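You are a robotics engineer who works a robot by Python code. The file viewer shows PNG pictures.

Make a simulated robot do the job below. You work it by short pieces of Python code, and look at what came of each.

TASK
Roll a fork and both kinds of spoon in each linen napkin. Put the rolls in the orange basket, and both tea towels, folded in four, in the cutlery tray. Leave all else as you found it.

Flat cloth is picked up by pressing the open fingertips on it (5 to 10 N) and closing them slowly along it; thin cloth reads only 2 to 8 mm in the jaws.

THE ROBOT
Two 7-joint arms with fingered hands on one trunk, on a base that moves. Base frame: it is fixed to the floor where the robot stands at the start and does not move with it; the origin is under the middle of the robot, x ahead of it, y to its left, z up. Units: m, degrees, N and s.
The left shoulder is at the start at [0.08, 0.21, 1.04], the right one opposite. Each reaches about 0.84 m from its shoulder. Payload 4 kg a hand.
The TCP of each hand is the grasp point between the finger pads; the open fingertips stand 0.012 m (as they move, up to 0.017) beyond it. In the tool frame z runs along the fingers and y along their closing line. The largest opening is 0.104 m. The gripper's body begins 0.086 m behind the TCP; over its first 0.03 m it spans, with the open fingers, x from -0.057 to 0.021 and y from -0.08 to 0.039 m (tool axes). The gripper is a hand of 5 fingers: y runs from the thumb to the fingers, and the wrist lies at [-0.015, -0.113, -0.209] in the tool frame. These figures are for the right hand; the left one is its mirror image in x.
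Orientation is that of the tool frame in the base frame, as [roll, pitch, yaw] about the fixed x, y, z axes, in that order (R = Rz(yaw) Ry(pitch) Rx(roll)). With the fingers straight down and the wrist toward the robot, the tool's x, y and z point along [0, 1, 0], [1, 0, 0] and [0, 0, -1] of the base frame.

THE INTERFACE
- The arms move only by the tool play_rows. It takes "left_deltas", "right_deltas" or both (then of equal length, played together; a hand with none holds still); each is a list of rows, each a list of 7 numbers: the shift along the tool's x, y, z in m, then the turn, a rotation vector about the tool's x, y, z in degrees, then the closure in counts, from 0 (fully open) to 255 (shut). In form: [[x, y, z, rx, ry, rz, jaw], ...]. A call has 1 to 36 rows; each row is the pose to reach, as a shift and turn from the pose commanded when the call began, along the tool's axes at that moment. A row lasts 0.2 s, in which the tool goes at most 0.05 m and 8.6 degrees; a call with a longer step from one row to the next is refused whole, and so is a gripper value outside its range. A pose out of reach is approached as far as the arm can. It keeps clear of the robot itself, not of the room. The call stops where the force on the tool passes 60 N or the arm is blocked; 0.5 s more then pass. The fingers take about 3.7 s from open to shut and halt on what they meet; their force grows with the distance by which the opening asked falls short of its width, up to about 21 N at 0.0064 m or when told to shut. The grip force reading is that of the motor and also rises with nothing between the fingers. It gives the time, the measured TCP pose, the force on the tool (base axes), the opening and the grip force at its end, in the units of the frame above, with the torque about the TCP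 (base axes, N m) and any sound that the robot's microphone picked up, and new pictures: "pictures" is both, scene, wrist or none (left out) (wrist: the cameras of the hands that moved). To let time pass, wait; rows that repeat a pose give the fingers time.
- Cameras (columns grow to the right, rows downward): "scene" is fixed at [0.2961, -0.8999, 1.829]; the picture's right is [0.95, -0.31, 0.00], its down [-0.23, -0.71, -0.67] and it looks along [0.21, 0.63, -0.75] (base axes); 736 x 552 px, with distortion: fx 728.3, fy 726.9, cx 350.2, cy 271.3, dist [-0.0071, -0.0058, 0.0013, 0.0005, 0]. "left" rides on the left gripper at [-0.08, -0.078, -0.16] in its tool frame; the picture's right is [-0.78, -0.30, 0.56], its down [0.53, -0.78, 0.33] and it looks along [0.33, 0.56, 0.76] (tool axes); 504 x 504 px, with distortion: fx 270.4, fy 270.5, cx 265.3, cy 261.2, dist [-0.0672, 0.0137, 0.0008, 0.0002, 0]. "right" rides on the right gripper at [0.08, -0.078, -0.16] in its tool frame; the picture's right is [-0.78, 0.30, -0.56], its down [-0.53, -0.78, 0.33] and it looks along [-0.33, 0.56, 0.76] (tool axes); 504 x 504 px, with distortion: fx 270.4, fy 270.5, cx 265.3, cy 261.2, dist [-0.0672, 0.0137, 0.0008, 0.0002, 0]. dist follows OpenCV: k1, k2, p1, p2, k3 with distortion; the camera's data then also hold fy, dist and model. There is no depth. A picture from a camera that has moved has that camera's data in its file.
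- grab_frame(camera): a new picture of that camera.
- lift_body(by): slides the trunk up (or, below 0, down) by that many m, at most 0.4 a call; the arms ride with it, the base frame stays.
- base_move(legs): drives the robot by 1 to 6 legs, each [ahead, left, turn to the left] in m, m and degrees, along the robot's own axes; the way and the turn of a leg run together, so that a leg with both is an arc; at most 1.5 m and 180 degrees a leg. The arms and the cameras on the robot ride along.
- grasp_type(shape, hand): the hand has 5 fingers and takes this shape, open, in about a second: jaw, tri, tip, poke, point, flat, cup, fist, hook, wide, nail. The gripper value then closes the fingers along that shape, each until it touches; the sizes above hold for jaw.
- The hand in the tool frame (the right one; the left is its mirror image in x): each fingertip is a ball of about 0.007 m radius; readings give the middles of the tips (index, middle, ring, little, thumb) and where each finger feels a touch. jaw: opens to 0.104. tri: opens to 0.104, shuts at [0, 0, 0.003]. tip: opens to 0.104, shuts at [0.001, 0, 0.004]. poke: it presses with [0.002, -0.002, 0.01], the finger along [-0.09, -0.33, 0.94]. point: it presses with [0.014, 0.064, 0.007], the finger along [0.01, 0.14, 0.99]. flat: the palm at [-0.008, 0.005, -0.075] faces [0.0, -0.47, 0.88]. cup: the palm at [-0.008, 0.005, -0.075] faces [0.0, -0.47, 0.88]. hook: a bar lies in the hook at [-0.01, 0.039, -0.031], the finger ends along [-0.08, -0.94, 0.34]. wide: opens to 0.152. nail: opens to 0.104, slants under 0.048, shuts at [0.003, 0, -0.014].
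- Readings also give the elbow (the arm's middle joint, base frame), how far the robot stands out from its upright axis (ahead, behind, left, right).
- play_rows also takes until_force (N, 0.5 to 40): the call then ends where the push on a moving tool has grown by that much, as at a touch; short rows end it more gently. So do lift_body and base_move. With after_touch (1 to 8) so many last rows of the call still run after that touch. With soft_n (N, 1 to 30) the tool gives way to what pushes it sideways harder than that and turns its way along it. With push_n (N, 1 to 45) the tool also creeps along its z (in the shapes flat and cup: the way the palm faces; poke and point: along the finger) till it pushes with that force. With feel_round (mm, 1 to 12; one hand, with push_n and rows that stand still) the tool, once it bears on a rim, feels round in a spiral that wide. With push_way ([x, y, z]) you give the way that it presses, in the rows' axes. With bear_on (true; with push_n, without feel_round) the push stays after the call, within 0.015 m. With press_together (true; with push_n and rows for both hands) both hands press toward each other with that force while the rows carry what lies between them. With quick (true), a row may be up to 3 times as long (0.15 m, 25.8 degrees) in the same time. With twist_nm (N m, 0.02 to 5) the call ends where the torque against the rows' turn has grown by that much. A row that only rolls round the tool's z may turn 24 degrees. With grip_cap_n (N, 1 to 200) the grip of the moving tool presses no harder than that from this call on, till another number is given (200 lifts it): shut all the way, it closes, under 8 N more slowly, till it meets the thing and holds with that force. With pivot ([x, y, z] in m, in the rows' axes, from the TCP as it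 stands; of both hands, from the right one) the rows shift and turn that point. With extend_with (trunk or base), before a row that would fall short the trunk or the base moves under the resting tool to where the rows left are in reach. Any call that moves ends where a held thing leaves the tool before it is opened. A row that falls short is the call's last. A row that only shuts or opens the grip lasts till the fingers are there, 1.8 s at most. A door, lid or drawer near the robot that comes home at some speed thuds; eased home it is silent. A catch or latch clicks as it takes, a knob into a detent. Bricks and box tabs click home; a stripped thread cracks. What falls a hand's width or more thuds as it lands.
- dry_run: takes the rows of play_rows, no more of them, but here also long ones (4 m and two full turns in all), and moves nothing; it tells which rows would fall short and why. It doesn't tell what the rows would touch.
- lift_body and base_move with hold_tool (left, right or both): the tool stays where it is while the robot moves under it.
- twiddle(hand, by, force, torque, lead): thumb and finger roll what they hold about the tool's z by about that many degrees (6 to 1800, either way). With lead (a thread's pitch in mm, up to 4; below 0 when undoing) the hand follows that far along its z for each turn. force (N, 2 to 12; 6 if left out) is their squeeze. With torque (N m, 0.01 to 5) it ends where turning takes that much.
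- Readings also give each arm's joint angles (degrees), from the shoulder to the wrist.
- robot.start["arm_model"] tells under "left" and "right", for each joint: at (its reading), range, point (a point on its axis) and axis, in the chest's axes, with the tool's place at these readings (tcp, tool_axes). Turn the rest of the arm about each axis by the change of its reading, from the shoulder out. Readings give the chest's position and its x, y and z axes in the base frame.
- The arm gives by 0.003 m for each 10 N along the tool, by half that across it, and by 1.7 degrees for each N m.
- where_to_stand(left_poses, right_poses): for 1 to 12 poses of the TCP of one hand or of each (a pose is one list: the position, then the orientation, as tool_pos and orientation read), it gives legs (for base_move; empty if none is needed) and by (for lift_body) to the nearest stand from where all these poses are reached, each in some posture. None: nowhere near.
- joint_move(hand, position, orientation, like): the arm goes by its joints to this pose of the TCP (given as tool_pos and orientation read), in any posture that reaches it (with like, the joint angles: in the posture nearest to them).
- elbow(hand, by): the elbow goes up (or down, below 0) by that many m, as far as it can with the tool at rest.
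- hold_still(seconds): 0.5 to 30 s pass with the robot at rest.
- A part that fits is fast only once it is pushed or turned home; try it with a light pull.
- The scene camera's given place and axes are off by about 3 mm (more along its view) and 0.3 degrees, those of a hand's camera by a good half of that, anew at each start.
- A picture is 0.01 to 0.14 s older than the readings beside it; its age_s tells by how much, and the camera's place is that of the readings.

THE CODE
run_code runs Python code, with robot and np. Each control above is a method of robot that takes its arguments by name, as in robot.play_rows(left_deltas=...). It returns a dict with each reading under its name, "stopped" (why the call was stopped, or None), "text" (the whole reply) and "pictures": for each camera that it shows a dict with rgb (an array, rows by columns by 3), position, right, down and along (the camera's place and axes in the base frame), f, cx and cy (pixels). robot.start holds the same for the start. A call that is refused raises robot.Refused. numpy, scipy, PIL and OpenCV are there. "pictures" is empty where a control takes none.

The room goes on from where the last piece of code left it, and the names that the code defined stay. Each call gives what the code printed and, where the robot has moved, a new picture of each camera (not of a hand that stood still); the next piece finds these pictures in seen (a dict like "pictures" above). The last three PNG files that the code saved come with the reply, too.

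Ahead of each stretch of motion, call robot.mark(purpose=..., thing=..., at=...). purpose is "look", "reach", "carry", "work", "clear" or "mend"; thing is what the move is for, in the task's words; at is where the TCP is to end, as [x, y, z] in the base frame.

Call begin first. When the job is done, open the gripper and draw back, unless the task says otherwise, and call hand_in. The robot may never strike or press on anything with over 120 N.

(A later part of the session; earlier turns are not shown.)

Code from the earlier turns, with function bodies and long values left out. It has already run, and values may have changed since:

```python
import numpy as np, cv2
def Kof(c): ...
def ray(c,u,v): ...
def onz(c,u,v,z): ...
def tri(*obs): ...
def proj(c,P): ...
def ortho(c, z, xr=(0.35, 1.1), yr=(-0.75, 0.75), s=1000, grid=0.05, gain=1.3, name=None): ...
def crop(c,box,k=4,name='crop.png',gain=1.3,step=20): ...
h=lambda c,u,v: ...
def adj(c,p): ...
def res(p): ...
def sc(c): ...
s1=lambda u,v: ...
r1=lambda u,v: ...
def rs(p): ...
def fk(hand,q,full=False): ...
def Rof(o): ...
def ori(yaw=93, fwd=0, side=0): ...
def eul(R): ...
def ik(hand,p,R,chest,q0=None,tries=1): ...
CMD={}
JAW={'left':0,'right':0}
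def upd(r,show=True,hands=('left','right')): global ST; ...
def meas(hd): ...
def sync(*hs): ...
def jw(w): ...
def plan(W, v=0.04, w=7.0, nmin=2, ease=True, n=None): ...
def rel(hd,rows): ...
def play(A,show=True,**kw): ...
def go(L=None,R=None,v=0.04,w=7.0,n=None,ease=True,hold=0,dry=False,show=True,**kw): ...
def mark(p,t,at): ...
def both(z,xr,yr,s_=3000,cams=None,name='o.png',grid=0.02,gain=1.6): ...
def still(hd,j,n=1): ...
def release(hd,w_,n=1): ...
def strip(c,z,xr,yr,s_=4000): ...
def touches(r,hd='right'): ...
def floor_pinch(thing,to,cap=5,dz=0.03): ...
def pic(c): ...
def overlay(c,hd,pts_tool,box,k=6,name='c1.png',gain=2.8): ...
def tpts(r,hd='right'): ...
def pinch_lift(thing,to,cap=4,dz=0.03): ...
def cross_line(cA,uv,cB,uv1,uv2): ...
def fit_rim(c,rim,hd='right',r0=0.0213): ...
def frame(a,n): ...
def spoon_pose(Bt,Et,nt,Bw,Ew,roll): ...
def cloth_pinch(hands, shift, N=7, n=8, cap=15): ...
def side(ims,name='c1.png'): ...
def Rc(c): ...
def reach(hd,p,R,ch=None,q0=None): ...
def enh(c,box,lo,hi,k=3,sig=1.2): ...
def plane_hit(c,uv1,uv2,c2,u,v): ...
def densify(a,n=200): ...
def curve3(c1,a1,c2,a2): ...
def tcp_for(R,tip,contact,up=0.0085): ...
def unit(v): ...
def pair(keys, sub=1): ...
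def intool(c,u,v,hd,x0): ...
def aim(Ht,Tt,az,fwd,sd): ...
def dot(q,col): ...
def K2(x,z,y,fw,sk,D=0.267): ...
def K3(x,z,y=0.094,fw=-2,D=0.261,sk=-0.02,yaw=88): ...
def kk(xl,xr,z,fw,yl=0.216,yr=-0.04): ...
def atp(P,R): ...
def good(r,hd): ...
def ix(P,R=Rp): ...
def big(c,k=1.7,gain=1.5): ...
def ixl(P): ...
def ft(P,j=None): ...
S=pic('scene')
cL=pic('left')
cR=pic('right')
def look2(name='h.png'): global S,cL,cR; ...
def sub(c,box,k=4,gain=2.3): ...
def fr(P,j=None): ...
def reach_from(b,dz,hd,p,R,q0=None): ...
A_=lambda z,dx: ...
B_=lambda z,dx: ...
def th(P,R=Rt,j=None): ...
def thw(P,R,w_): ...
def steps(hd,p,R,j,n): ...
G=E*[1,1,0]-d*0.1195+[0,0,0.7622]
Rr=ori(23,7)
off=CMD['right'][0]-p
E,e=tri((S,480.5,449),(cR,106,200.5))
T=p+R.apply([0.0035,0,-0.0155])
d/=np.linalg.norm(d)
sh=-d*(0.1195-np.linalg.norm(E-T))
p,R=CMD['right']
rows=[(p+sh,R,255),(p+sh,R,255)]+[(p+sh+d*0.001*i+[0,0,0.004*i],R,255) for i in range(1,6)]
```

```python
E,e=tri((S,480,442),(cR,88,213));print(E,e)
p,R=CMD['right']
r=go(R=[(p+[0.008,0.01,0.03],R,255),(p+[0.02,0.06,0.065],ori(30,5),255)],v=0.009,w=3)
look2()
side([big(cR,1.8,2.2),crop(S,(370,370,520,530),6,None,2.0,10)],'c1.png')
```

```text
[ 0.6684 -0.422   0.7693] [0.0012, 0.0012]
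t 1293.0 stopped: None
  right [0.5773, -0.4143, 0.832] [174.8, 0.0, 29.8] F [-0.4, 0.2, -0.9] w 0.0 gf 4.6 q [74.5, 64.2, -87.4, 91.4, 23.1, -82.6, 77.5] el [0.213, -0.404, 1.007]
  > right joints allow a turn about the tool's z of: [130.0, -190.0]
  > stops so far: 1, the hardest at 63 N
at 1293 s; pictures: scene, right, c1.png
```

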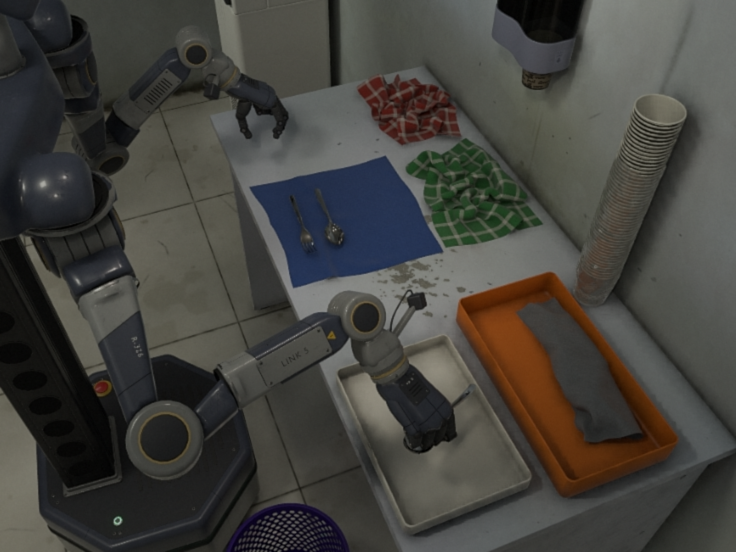

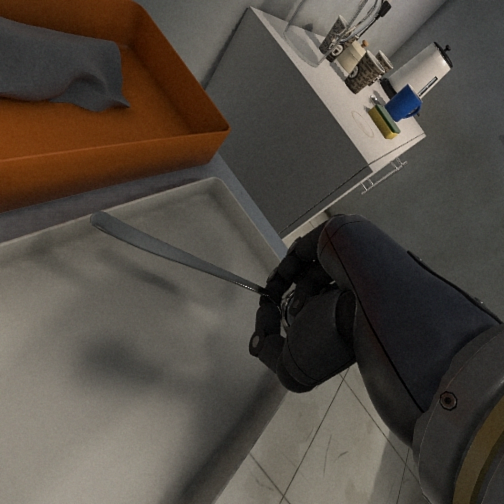

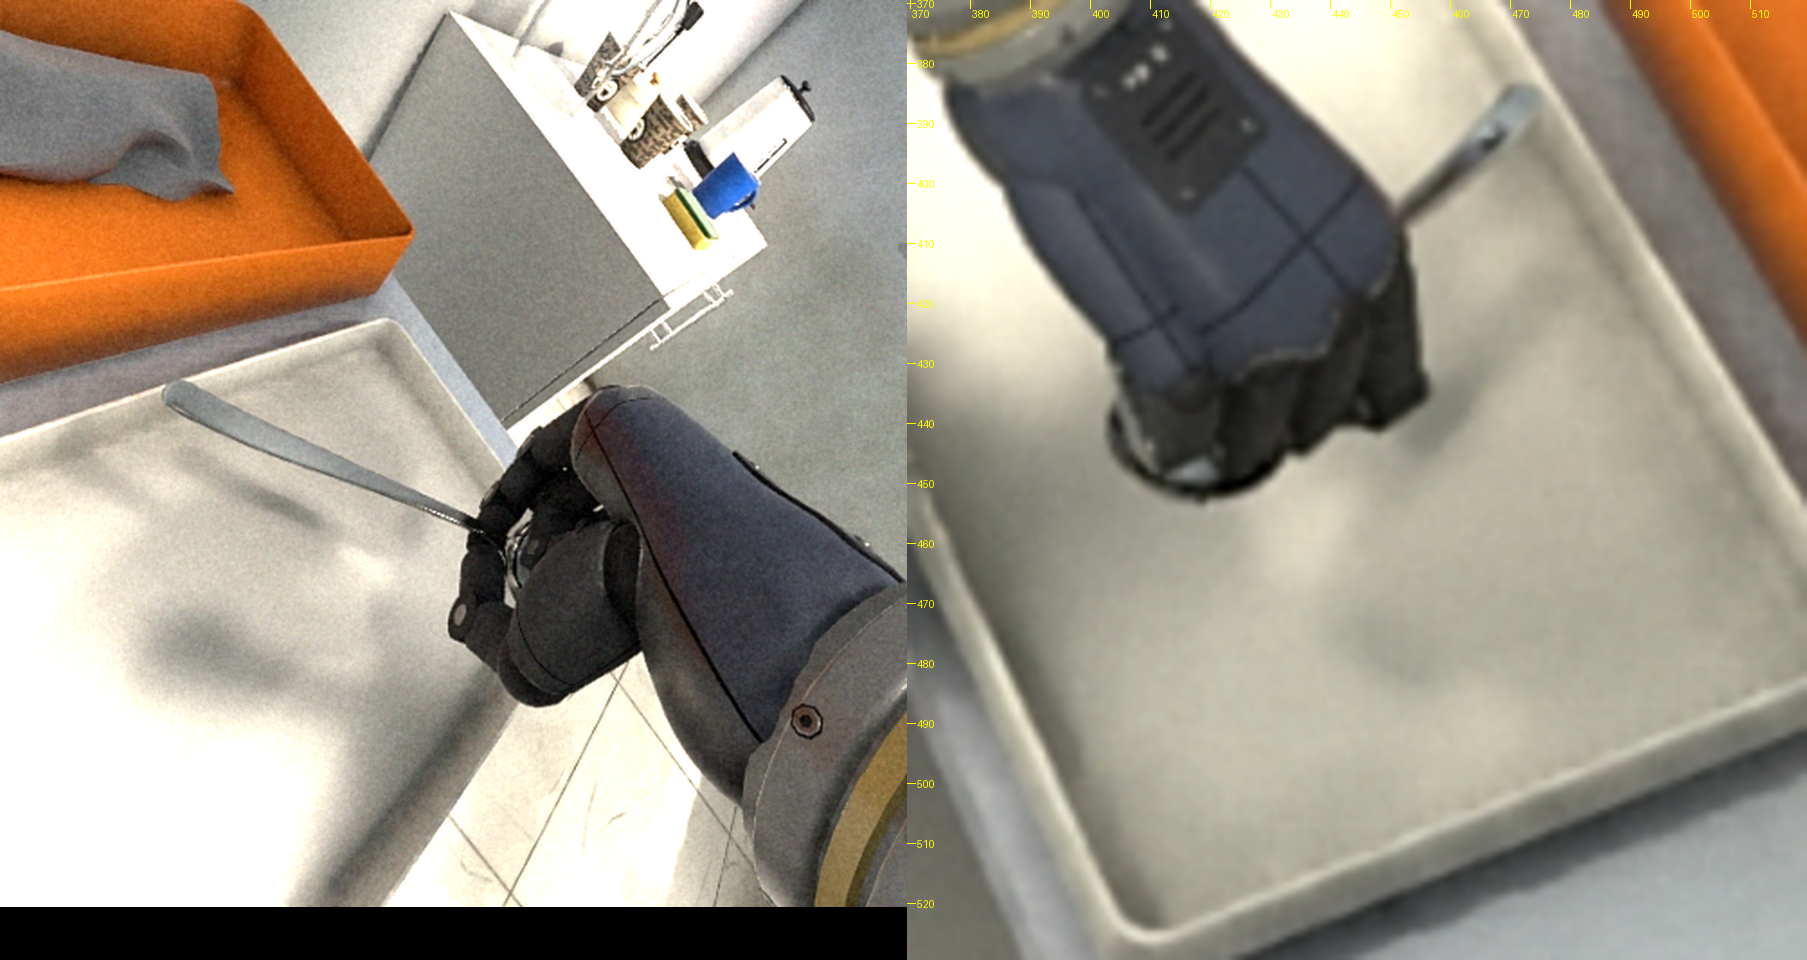

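```python
Rr=ori(88.5,5)
r=go(R=[((0.585,-0.25,0.835),ori(48,5),255),((0.59,-0.02,0.825),ori(76,5),255),(atp((0.590,0.125,0.815),Rr),Rr,255),(atp((0.590,0.139,0.80),Rr),Rr,255)],v=0.016,w=3)
look2()
side([big(cR,1.8,2.0),crop(S,(260,150,390,290),7,None,2.0,10)],'c1.png')
both(0.764,(0.50,0.66),(0.04,0.30),s_=5000,cams=[cL,cR],name='o.png',grid=0.01,gain=2.0)
```

```text
t 1301.3 stopped: None
  right [0.5917, 0.1323, 0.7896] [175.0, 0.0, 88.4] F [-0.2, 0.4, -0.8] w 0.0 gf 5.0 q [4.1, 60.2, -88.3, 83.4, 18.3, -82.5, 84.4] el [0.419, -0.178, 0.989]
  > right joints allow a turn about the tool's z of: [110.0, -160.0]
  > stops so far: 1, the hardest at 63 N
t 1301.9 stopped: None
  right [0.5918, 0.1355, 0.7857] [175.0, 0.0, 88.4] F [-0.9, 0.3, -0.9] w 0.0 gf 4.9 q [3.5, 59.9, -88.3, 82.5, 18.0, -82.0, 84.7] el [0.418, -0.175, 0.987]
  > right joints allow a turn about the tool's z of: [110.0, -160.0]
  > stops so far: 1, the hardest at 63 N
at 1302 s; pictures: scene, right, c1.png, o.png
```

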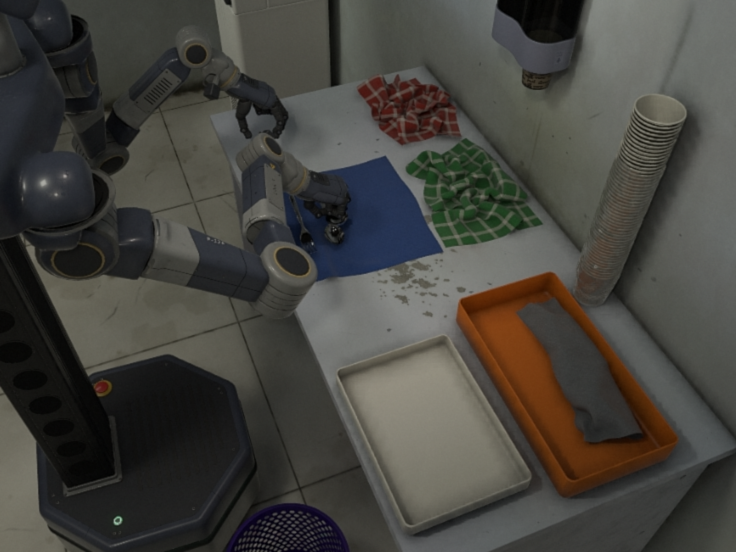

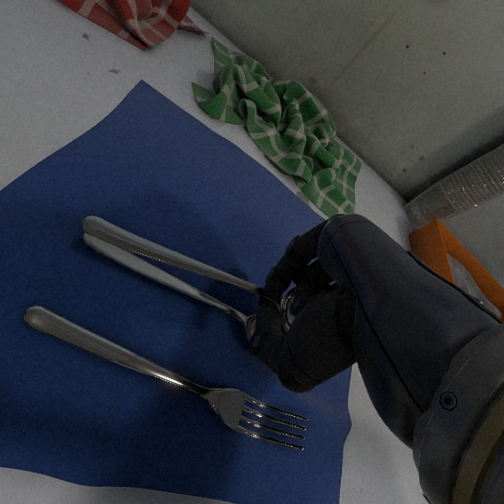

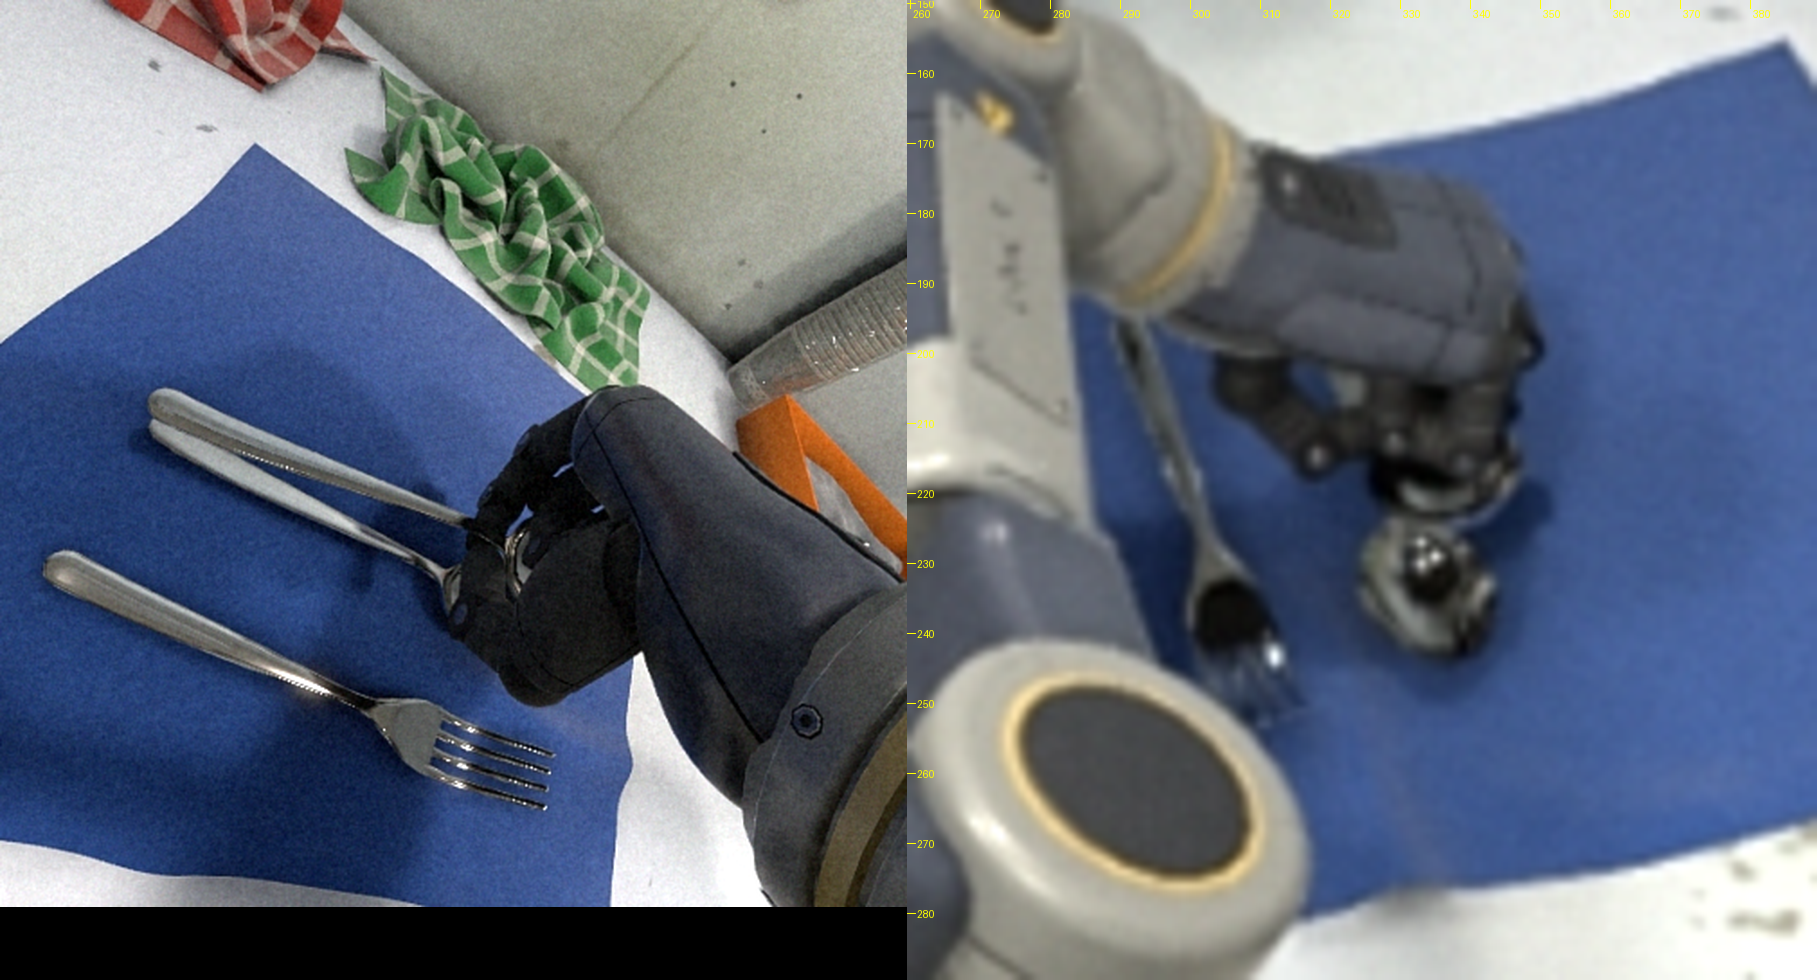

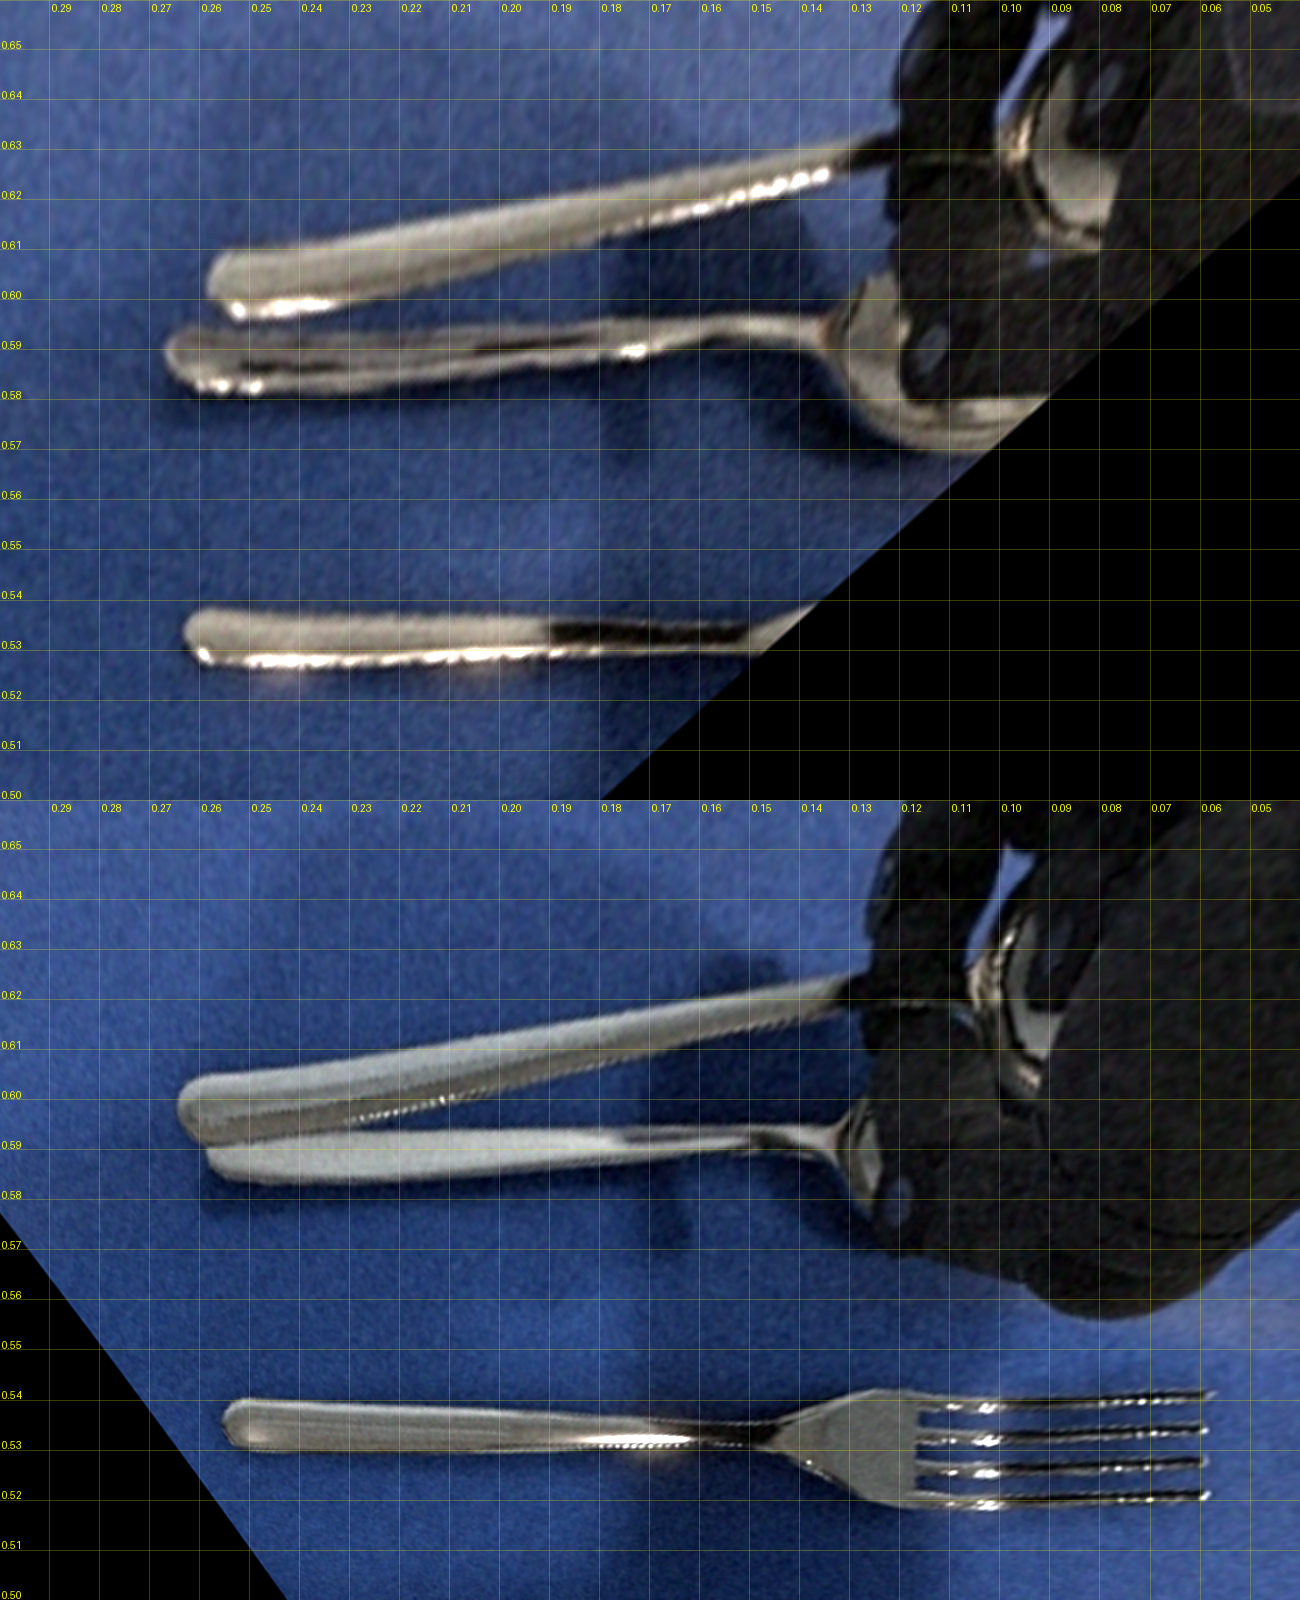

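```python
r=go(R=[(atp((0.5895,0.138,0.7775),Rr),Rr,255)],v=0.008)
mark('clear','round spoon',[0.56,0.15,0.80])
p,R=CMD['right']
r=play({'right':[(p,R,j) for j in (235,215,jw(0.034))]},grip_cap_n=15)
r=go(R=[(p+[0,0,0.035],R,None),((0.545,0.153,0.825),ori(88,0),None)],v=0.02)
look2()
side([big(cR,1.8,2.0),crop(S,(260,150,390,290),7,None,2.0,10)],'c1.png')
both(0.764,(0.50,0.66),(0.04,0.30),s_=5000,cams=[cL,cR],name='o.png',grid=0.01,gain=2.0)
```

```text
t 1303.1 stopped: None
  right [0.5915, 0.1339, 0.7627] [175.0, 0.0, 88.4] F [-1.1, 0.9, -0.7] w 0.0 gf 4.8 q [3.6, 57.5, -89.6, 80.3, 15.7, -79.5, 85.5] el [0.412, -0.175, 0.977]
  > right joints allow a turn about the tool's z of: [100.0, -70.0]
  > stops so far: 1, the hardest at 63 N
t 1305.0 stopped: None
  right [0.5915, 0.134, 0.7631] [175.0, 0.0, 88.4] F [-1.1, 0.9, -0.2] w 0.0352 gf 0.1 q [3.6, 57.5, -89.6, 80.4, 15.7, -79.5, 85.5] el [0.412, -0.175, 0.977]
  > left_mean force: [0.21, -1.14, 0.81]
  > right_mean force: [-1.08, 0.91, -0.64]
  > right joints allow a turn about the tool's z of: [100.0, -70.0]
  > stops so far: 1, the hardest at 63 N
t 1306.8 stopped: None
  right [0.5454, 0.1527, 0.8245] [179.8, -0.1, 88.1] F [0.0, 0.1, -0.6] w 0.035 gf 0.0 q [-0.2, 62.4, -83.4, 88.8, 24.8, -92.9, 85.3] el [0.426, -0.158, 0.997]
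  > right joints allow a turn about the tool's z of: [120.0, -190.0]
  > stops so far: 1, the hardest at 63 N
at 1307 s; pictures: scene, right, c1.png, o.png
```

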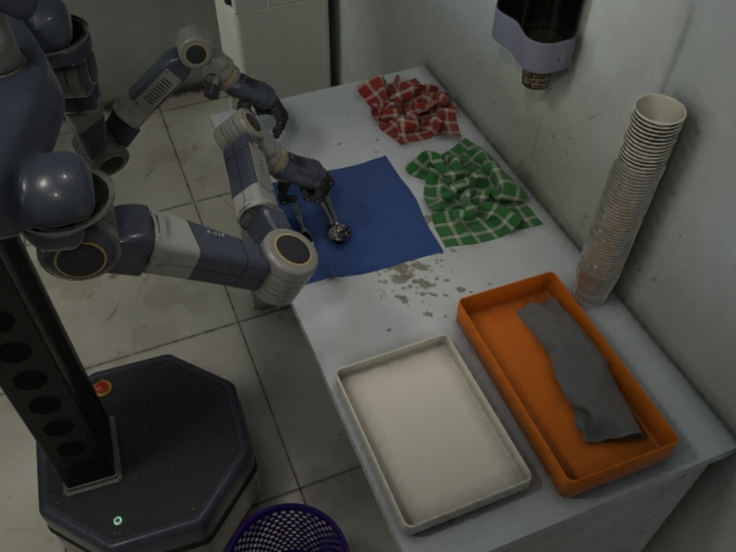

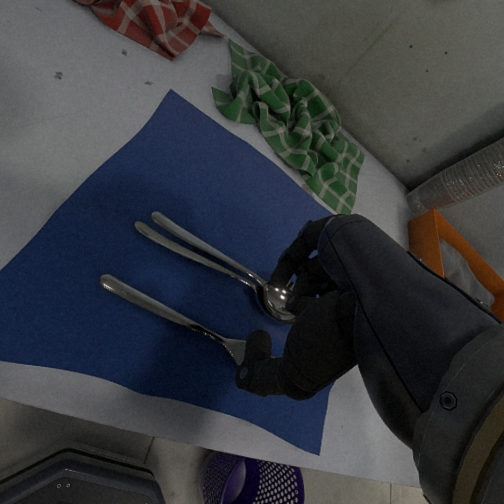

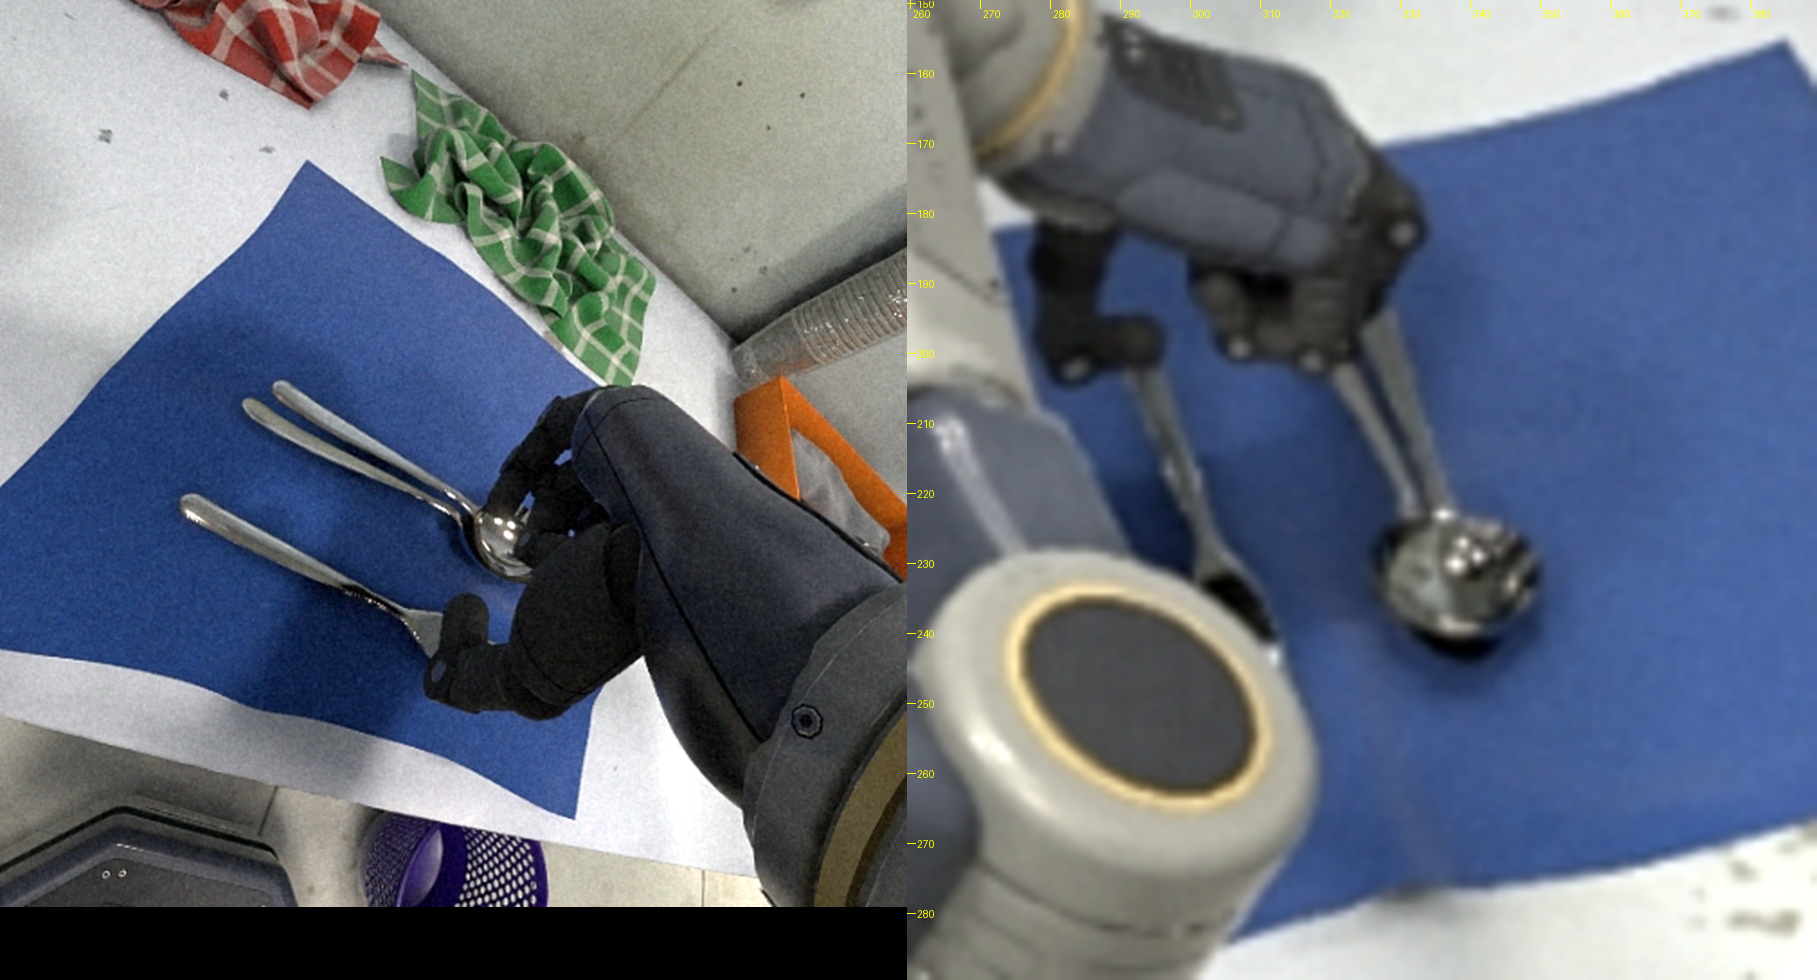

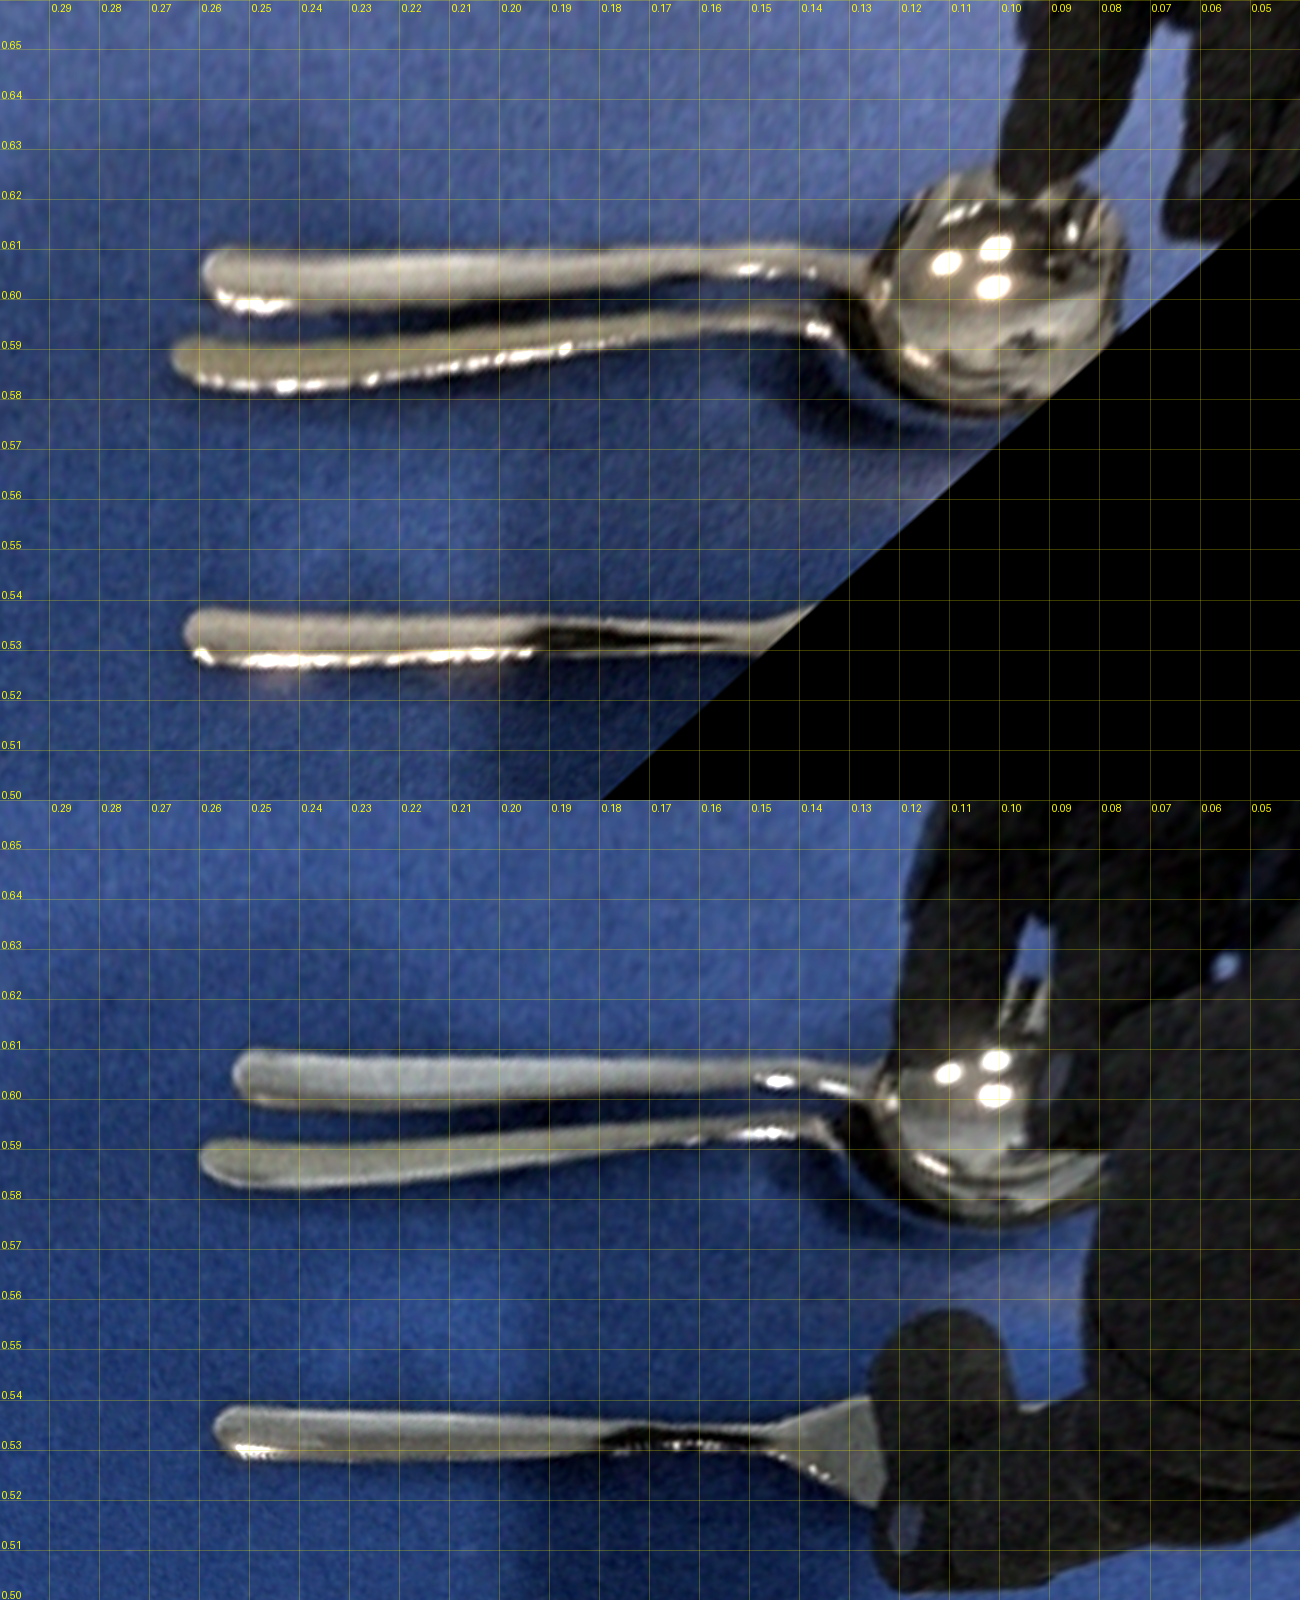

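```python
mark('reach','fork',[0.532,0.154,0.7633])
r=robot.grasp_type(shape='tri',hand='right');upd(r,False);JAW['right']=0;sync('right')
Rr=ori(89,0)
r=go(R=[((0.536,0.154,0.80),Rr,jw(0.03)),((0.532,0.154,0.78),Rr,jw(0.014))],v=0.008,hold=3)
print(r['right_fingertips'])
look2()
both(0.761,(0.50,0.66),(0.04,0.30),s_=5000,cams=[cL,cR],name='o.png',grid=0.01,gain=2.0)
crop(cR,(150,230,350,400),6,'c1.png',2.4,10)
```

```text
t 1311.4 stopped: None
  right [0.5317, 0.154, 0.7799] [-180.0, 0.1, 89.1] F [-0.9, 0.0, -0.1] w 0.0132 gf 0.1 q [0.2, 57.9, -88.0, 87.4, 20.7, -88.7, 87.7] el [0.414, -0.16, 0.978]
  > left_mean force: [0.26, -1.5, 0.91]
  > right_mean force: [-1.14, 0.06, 0.02]
  > right joints allow a turn about the tool's z of: [120.0, -190.0]
  > stops so far: 1, the hardest at 63 N
[[0.0087, 0.0141, 0.0038], [-0.009, 0.0143, 0.0044], [-0.0253, -0.0076, -0.0554], [-0.0362, -0.0083, -0.0615], [-0.0005, -0.0145, 0.0036]]
at 1311 s; pictures: scene, right, o.png, c1.png
```

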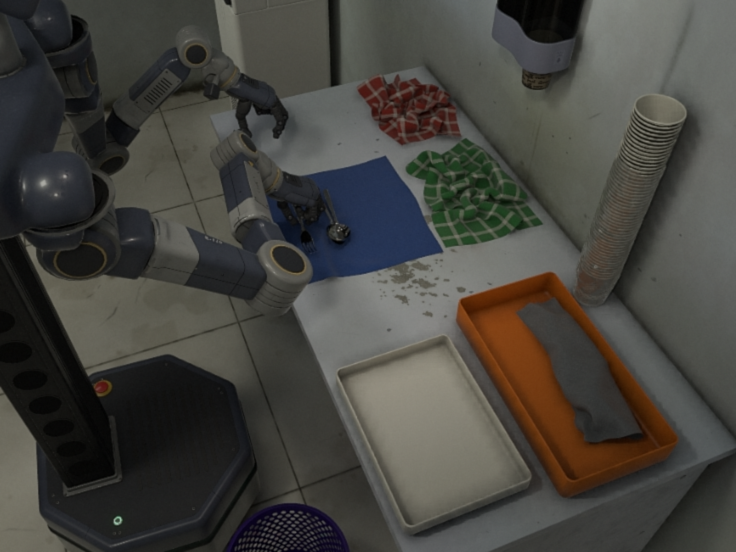

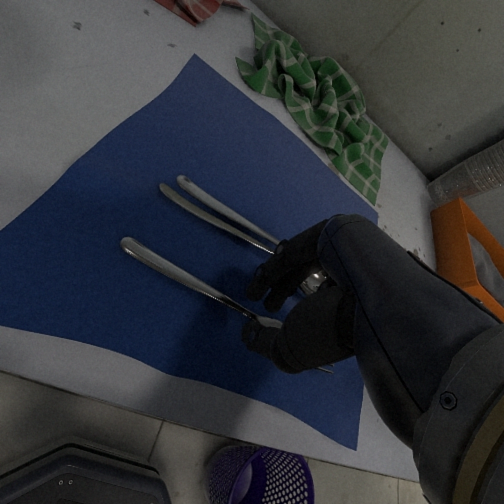

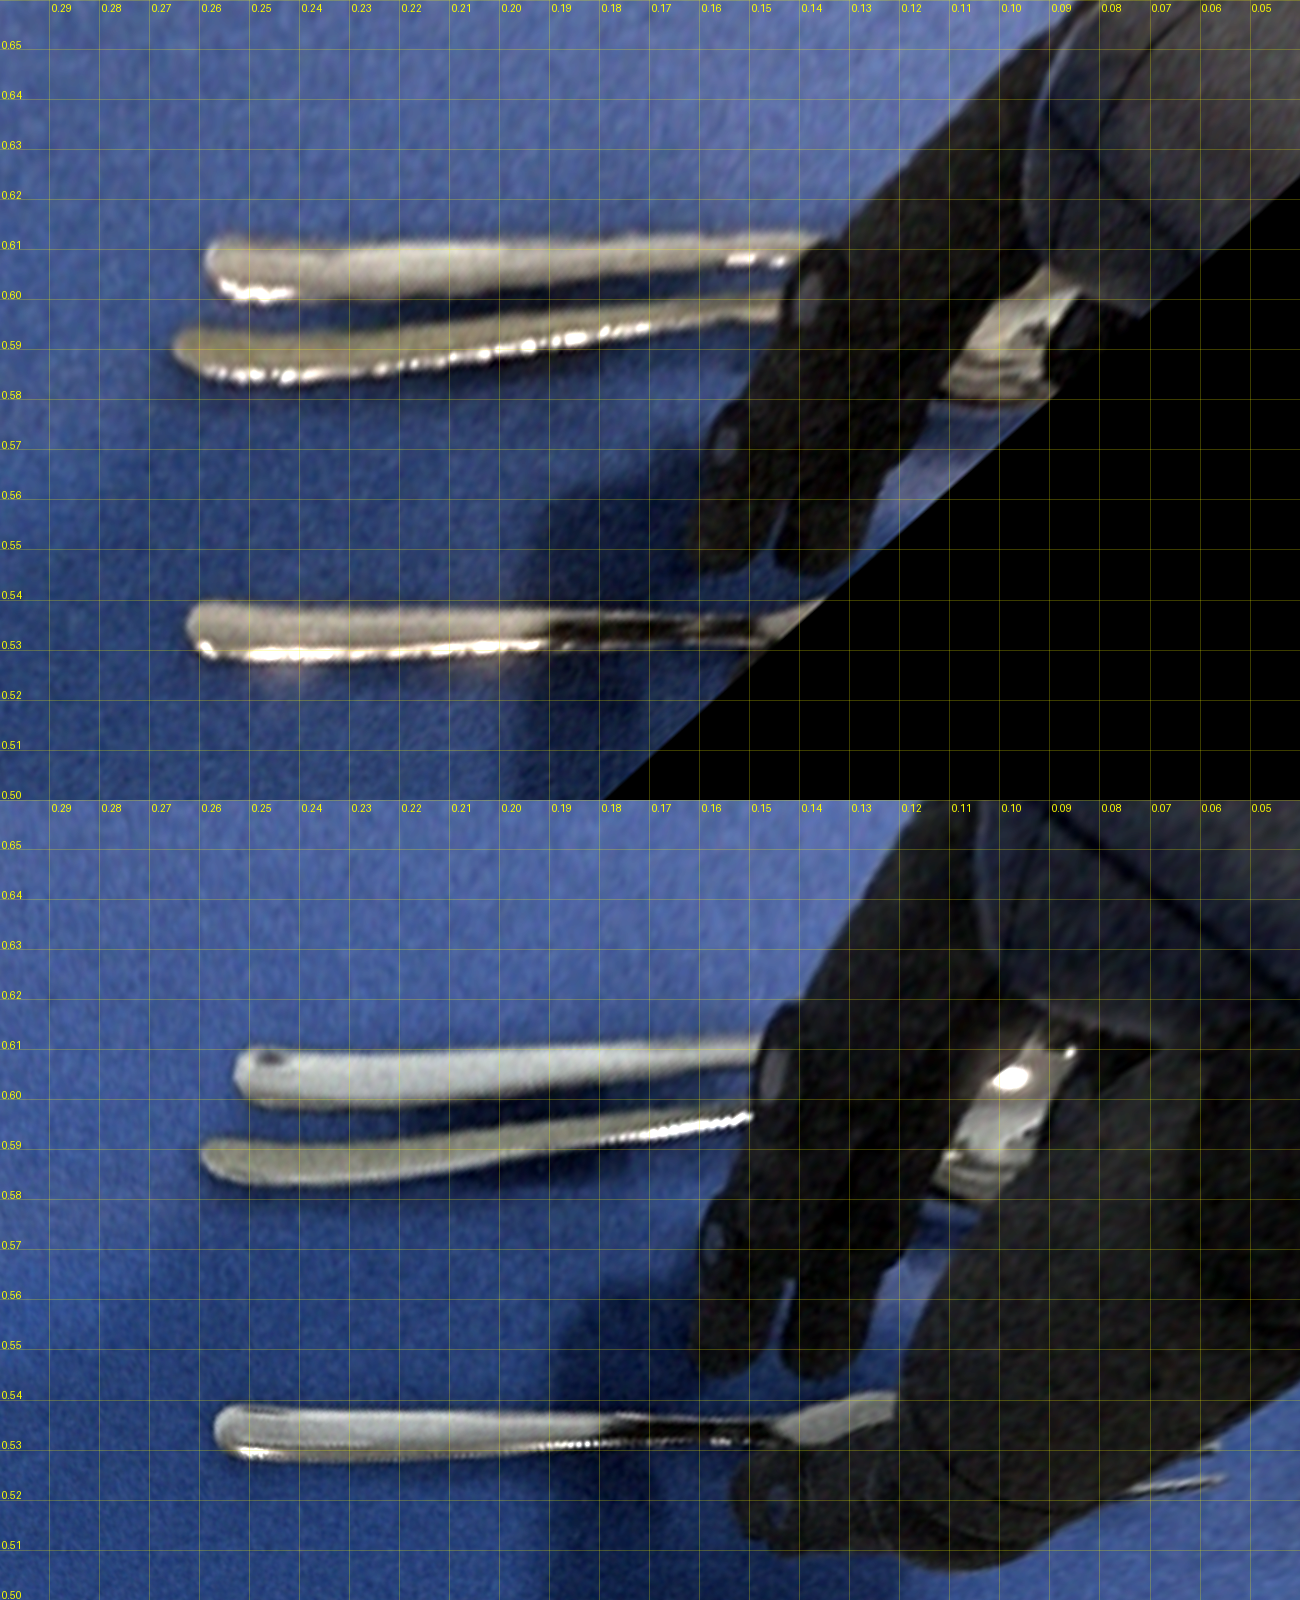

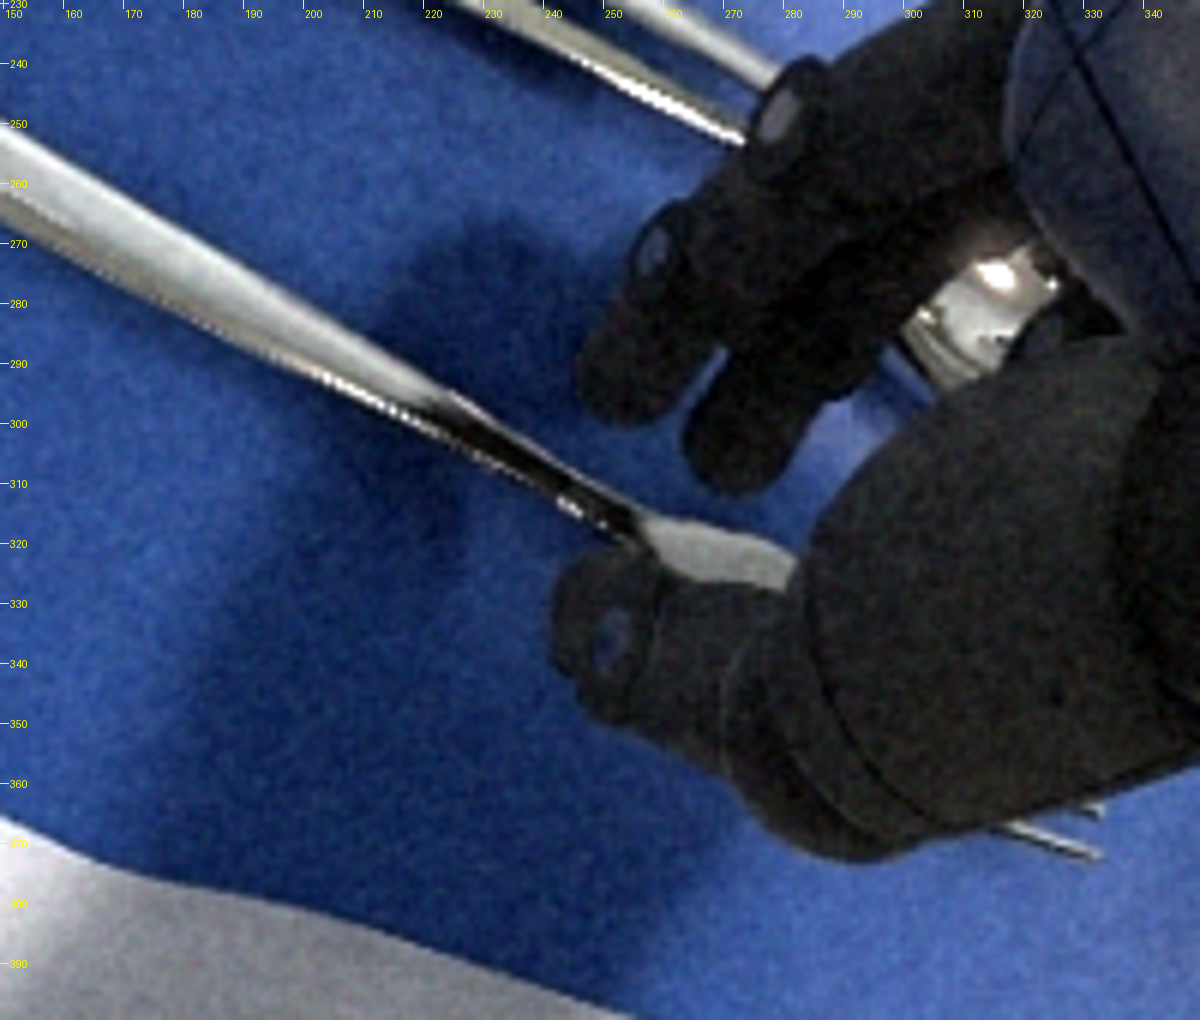

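```python
r=go(R=[((0.533,0.156,0.7638),Rr,None)],v=0.008)
p,R=CMD['right']
r=play({'right':[(p,R,j) for j in (240,255,255,255)]},grip_cap_n=6)
print(r['right_fingertips'])
mark('carry','fork',[0.594,0.156,0.782])
r=play({'right':[(p+[0,0,0.005*i],R,255) for i in range(1,7)]})
look2()
side([big(cR,1.8,2.0),crop(S,(260,150,390,290),7,None,2.0,10)],'c1.png')
both(0.79,(0.50,0.66),(0.04,0.30),s_=5000,cams=[cL,cR],name='o.png',grid=0.01,gain=2.0)
```

```text
t 1312.6 stopped: None
  right [0.5328, 0.1563, 0.7643] [-180.0, 0.1, 89.1] F [-1.0, -0.3, -0.4] w 0.0136 gf 0.1 q [-0.3, 56.4, -88.7, 85.2, 19.4, -86.7, 88.1] el [0.411, -0.158, 0.972]
  > right joints allow a turn about the tool's z of: [120.0, -180.0]
  > stops so far: 1, the hardest at 63 N
t 1314.5 stopped: None
  right [0.5329, 0.1563, 0.7646] [-180.0, 0.1, 89.1] F [-0.8, -0.5, 0.3] w 0.0092 gf 5.8 q [-0.3, 56.4, -88.7, 85.3, 19.4, -86.7, 88.1] el [0.411, -0.158, 0.972]
  > left_mean force: [0.25, -1.5, 0.89]
  > right_mean force: [-0.85, -0.48, -0.26]
  > right_touch: [[0.0092, 0.0045, 0.0053], [-0.01, 0.0038, 0.0027], -, -, [0.0003, -0.002, 0.0037]]
  > right joints allow a turn about the tool's z of: [120.0, -180.0]
  > stops so far: 1, the hardest at 63 N
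[[0.0082, 0.0097, 0.0042], [-0.0089, 0.0098, 0.003], [-0.0249, -0.0064, -0.064], [-0.0369, -0.0079, -0.0697], [-0.0001, -0.0075, 0.0025]]
t 1315.4 stopped: stopped in row 4 (right hand): the held thing left the tool; the commanded pose is now the measured one
  right [0.5332, 0.1562, 0.7788] [-180.0, 0.1, 89.1] F [-0.6, 1.1, -1.2] w 0.0015 gf 0.1 q [-0.3, 57.5, -87.4, 86.6, 20.3, -88.5, 87.3] el [0.413, -0.158, 0.976]
  > right joints allow a turn about the tool's z of: [120.0, -190.0]
  > stops so far: 1, the hardest at 63 N
  > stopped in row 4 (right hand): the held thing left the tool; the commanded pose is now the measured one
at 1315 s; pictures: scene, right, c1.png, o.png
```

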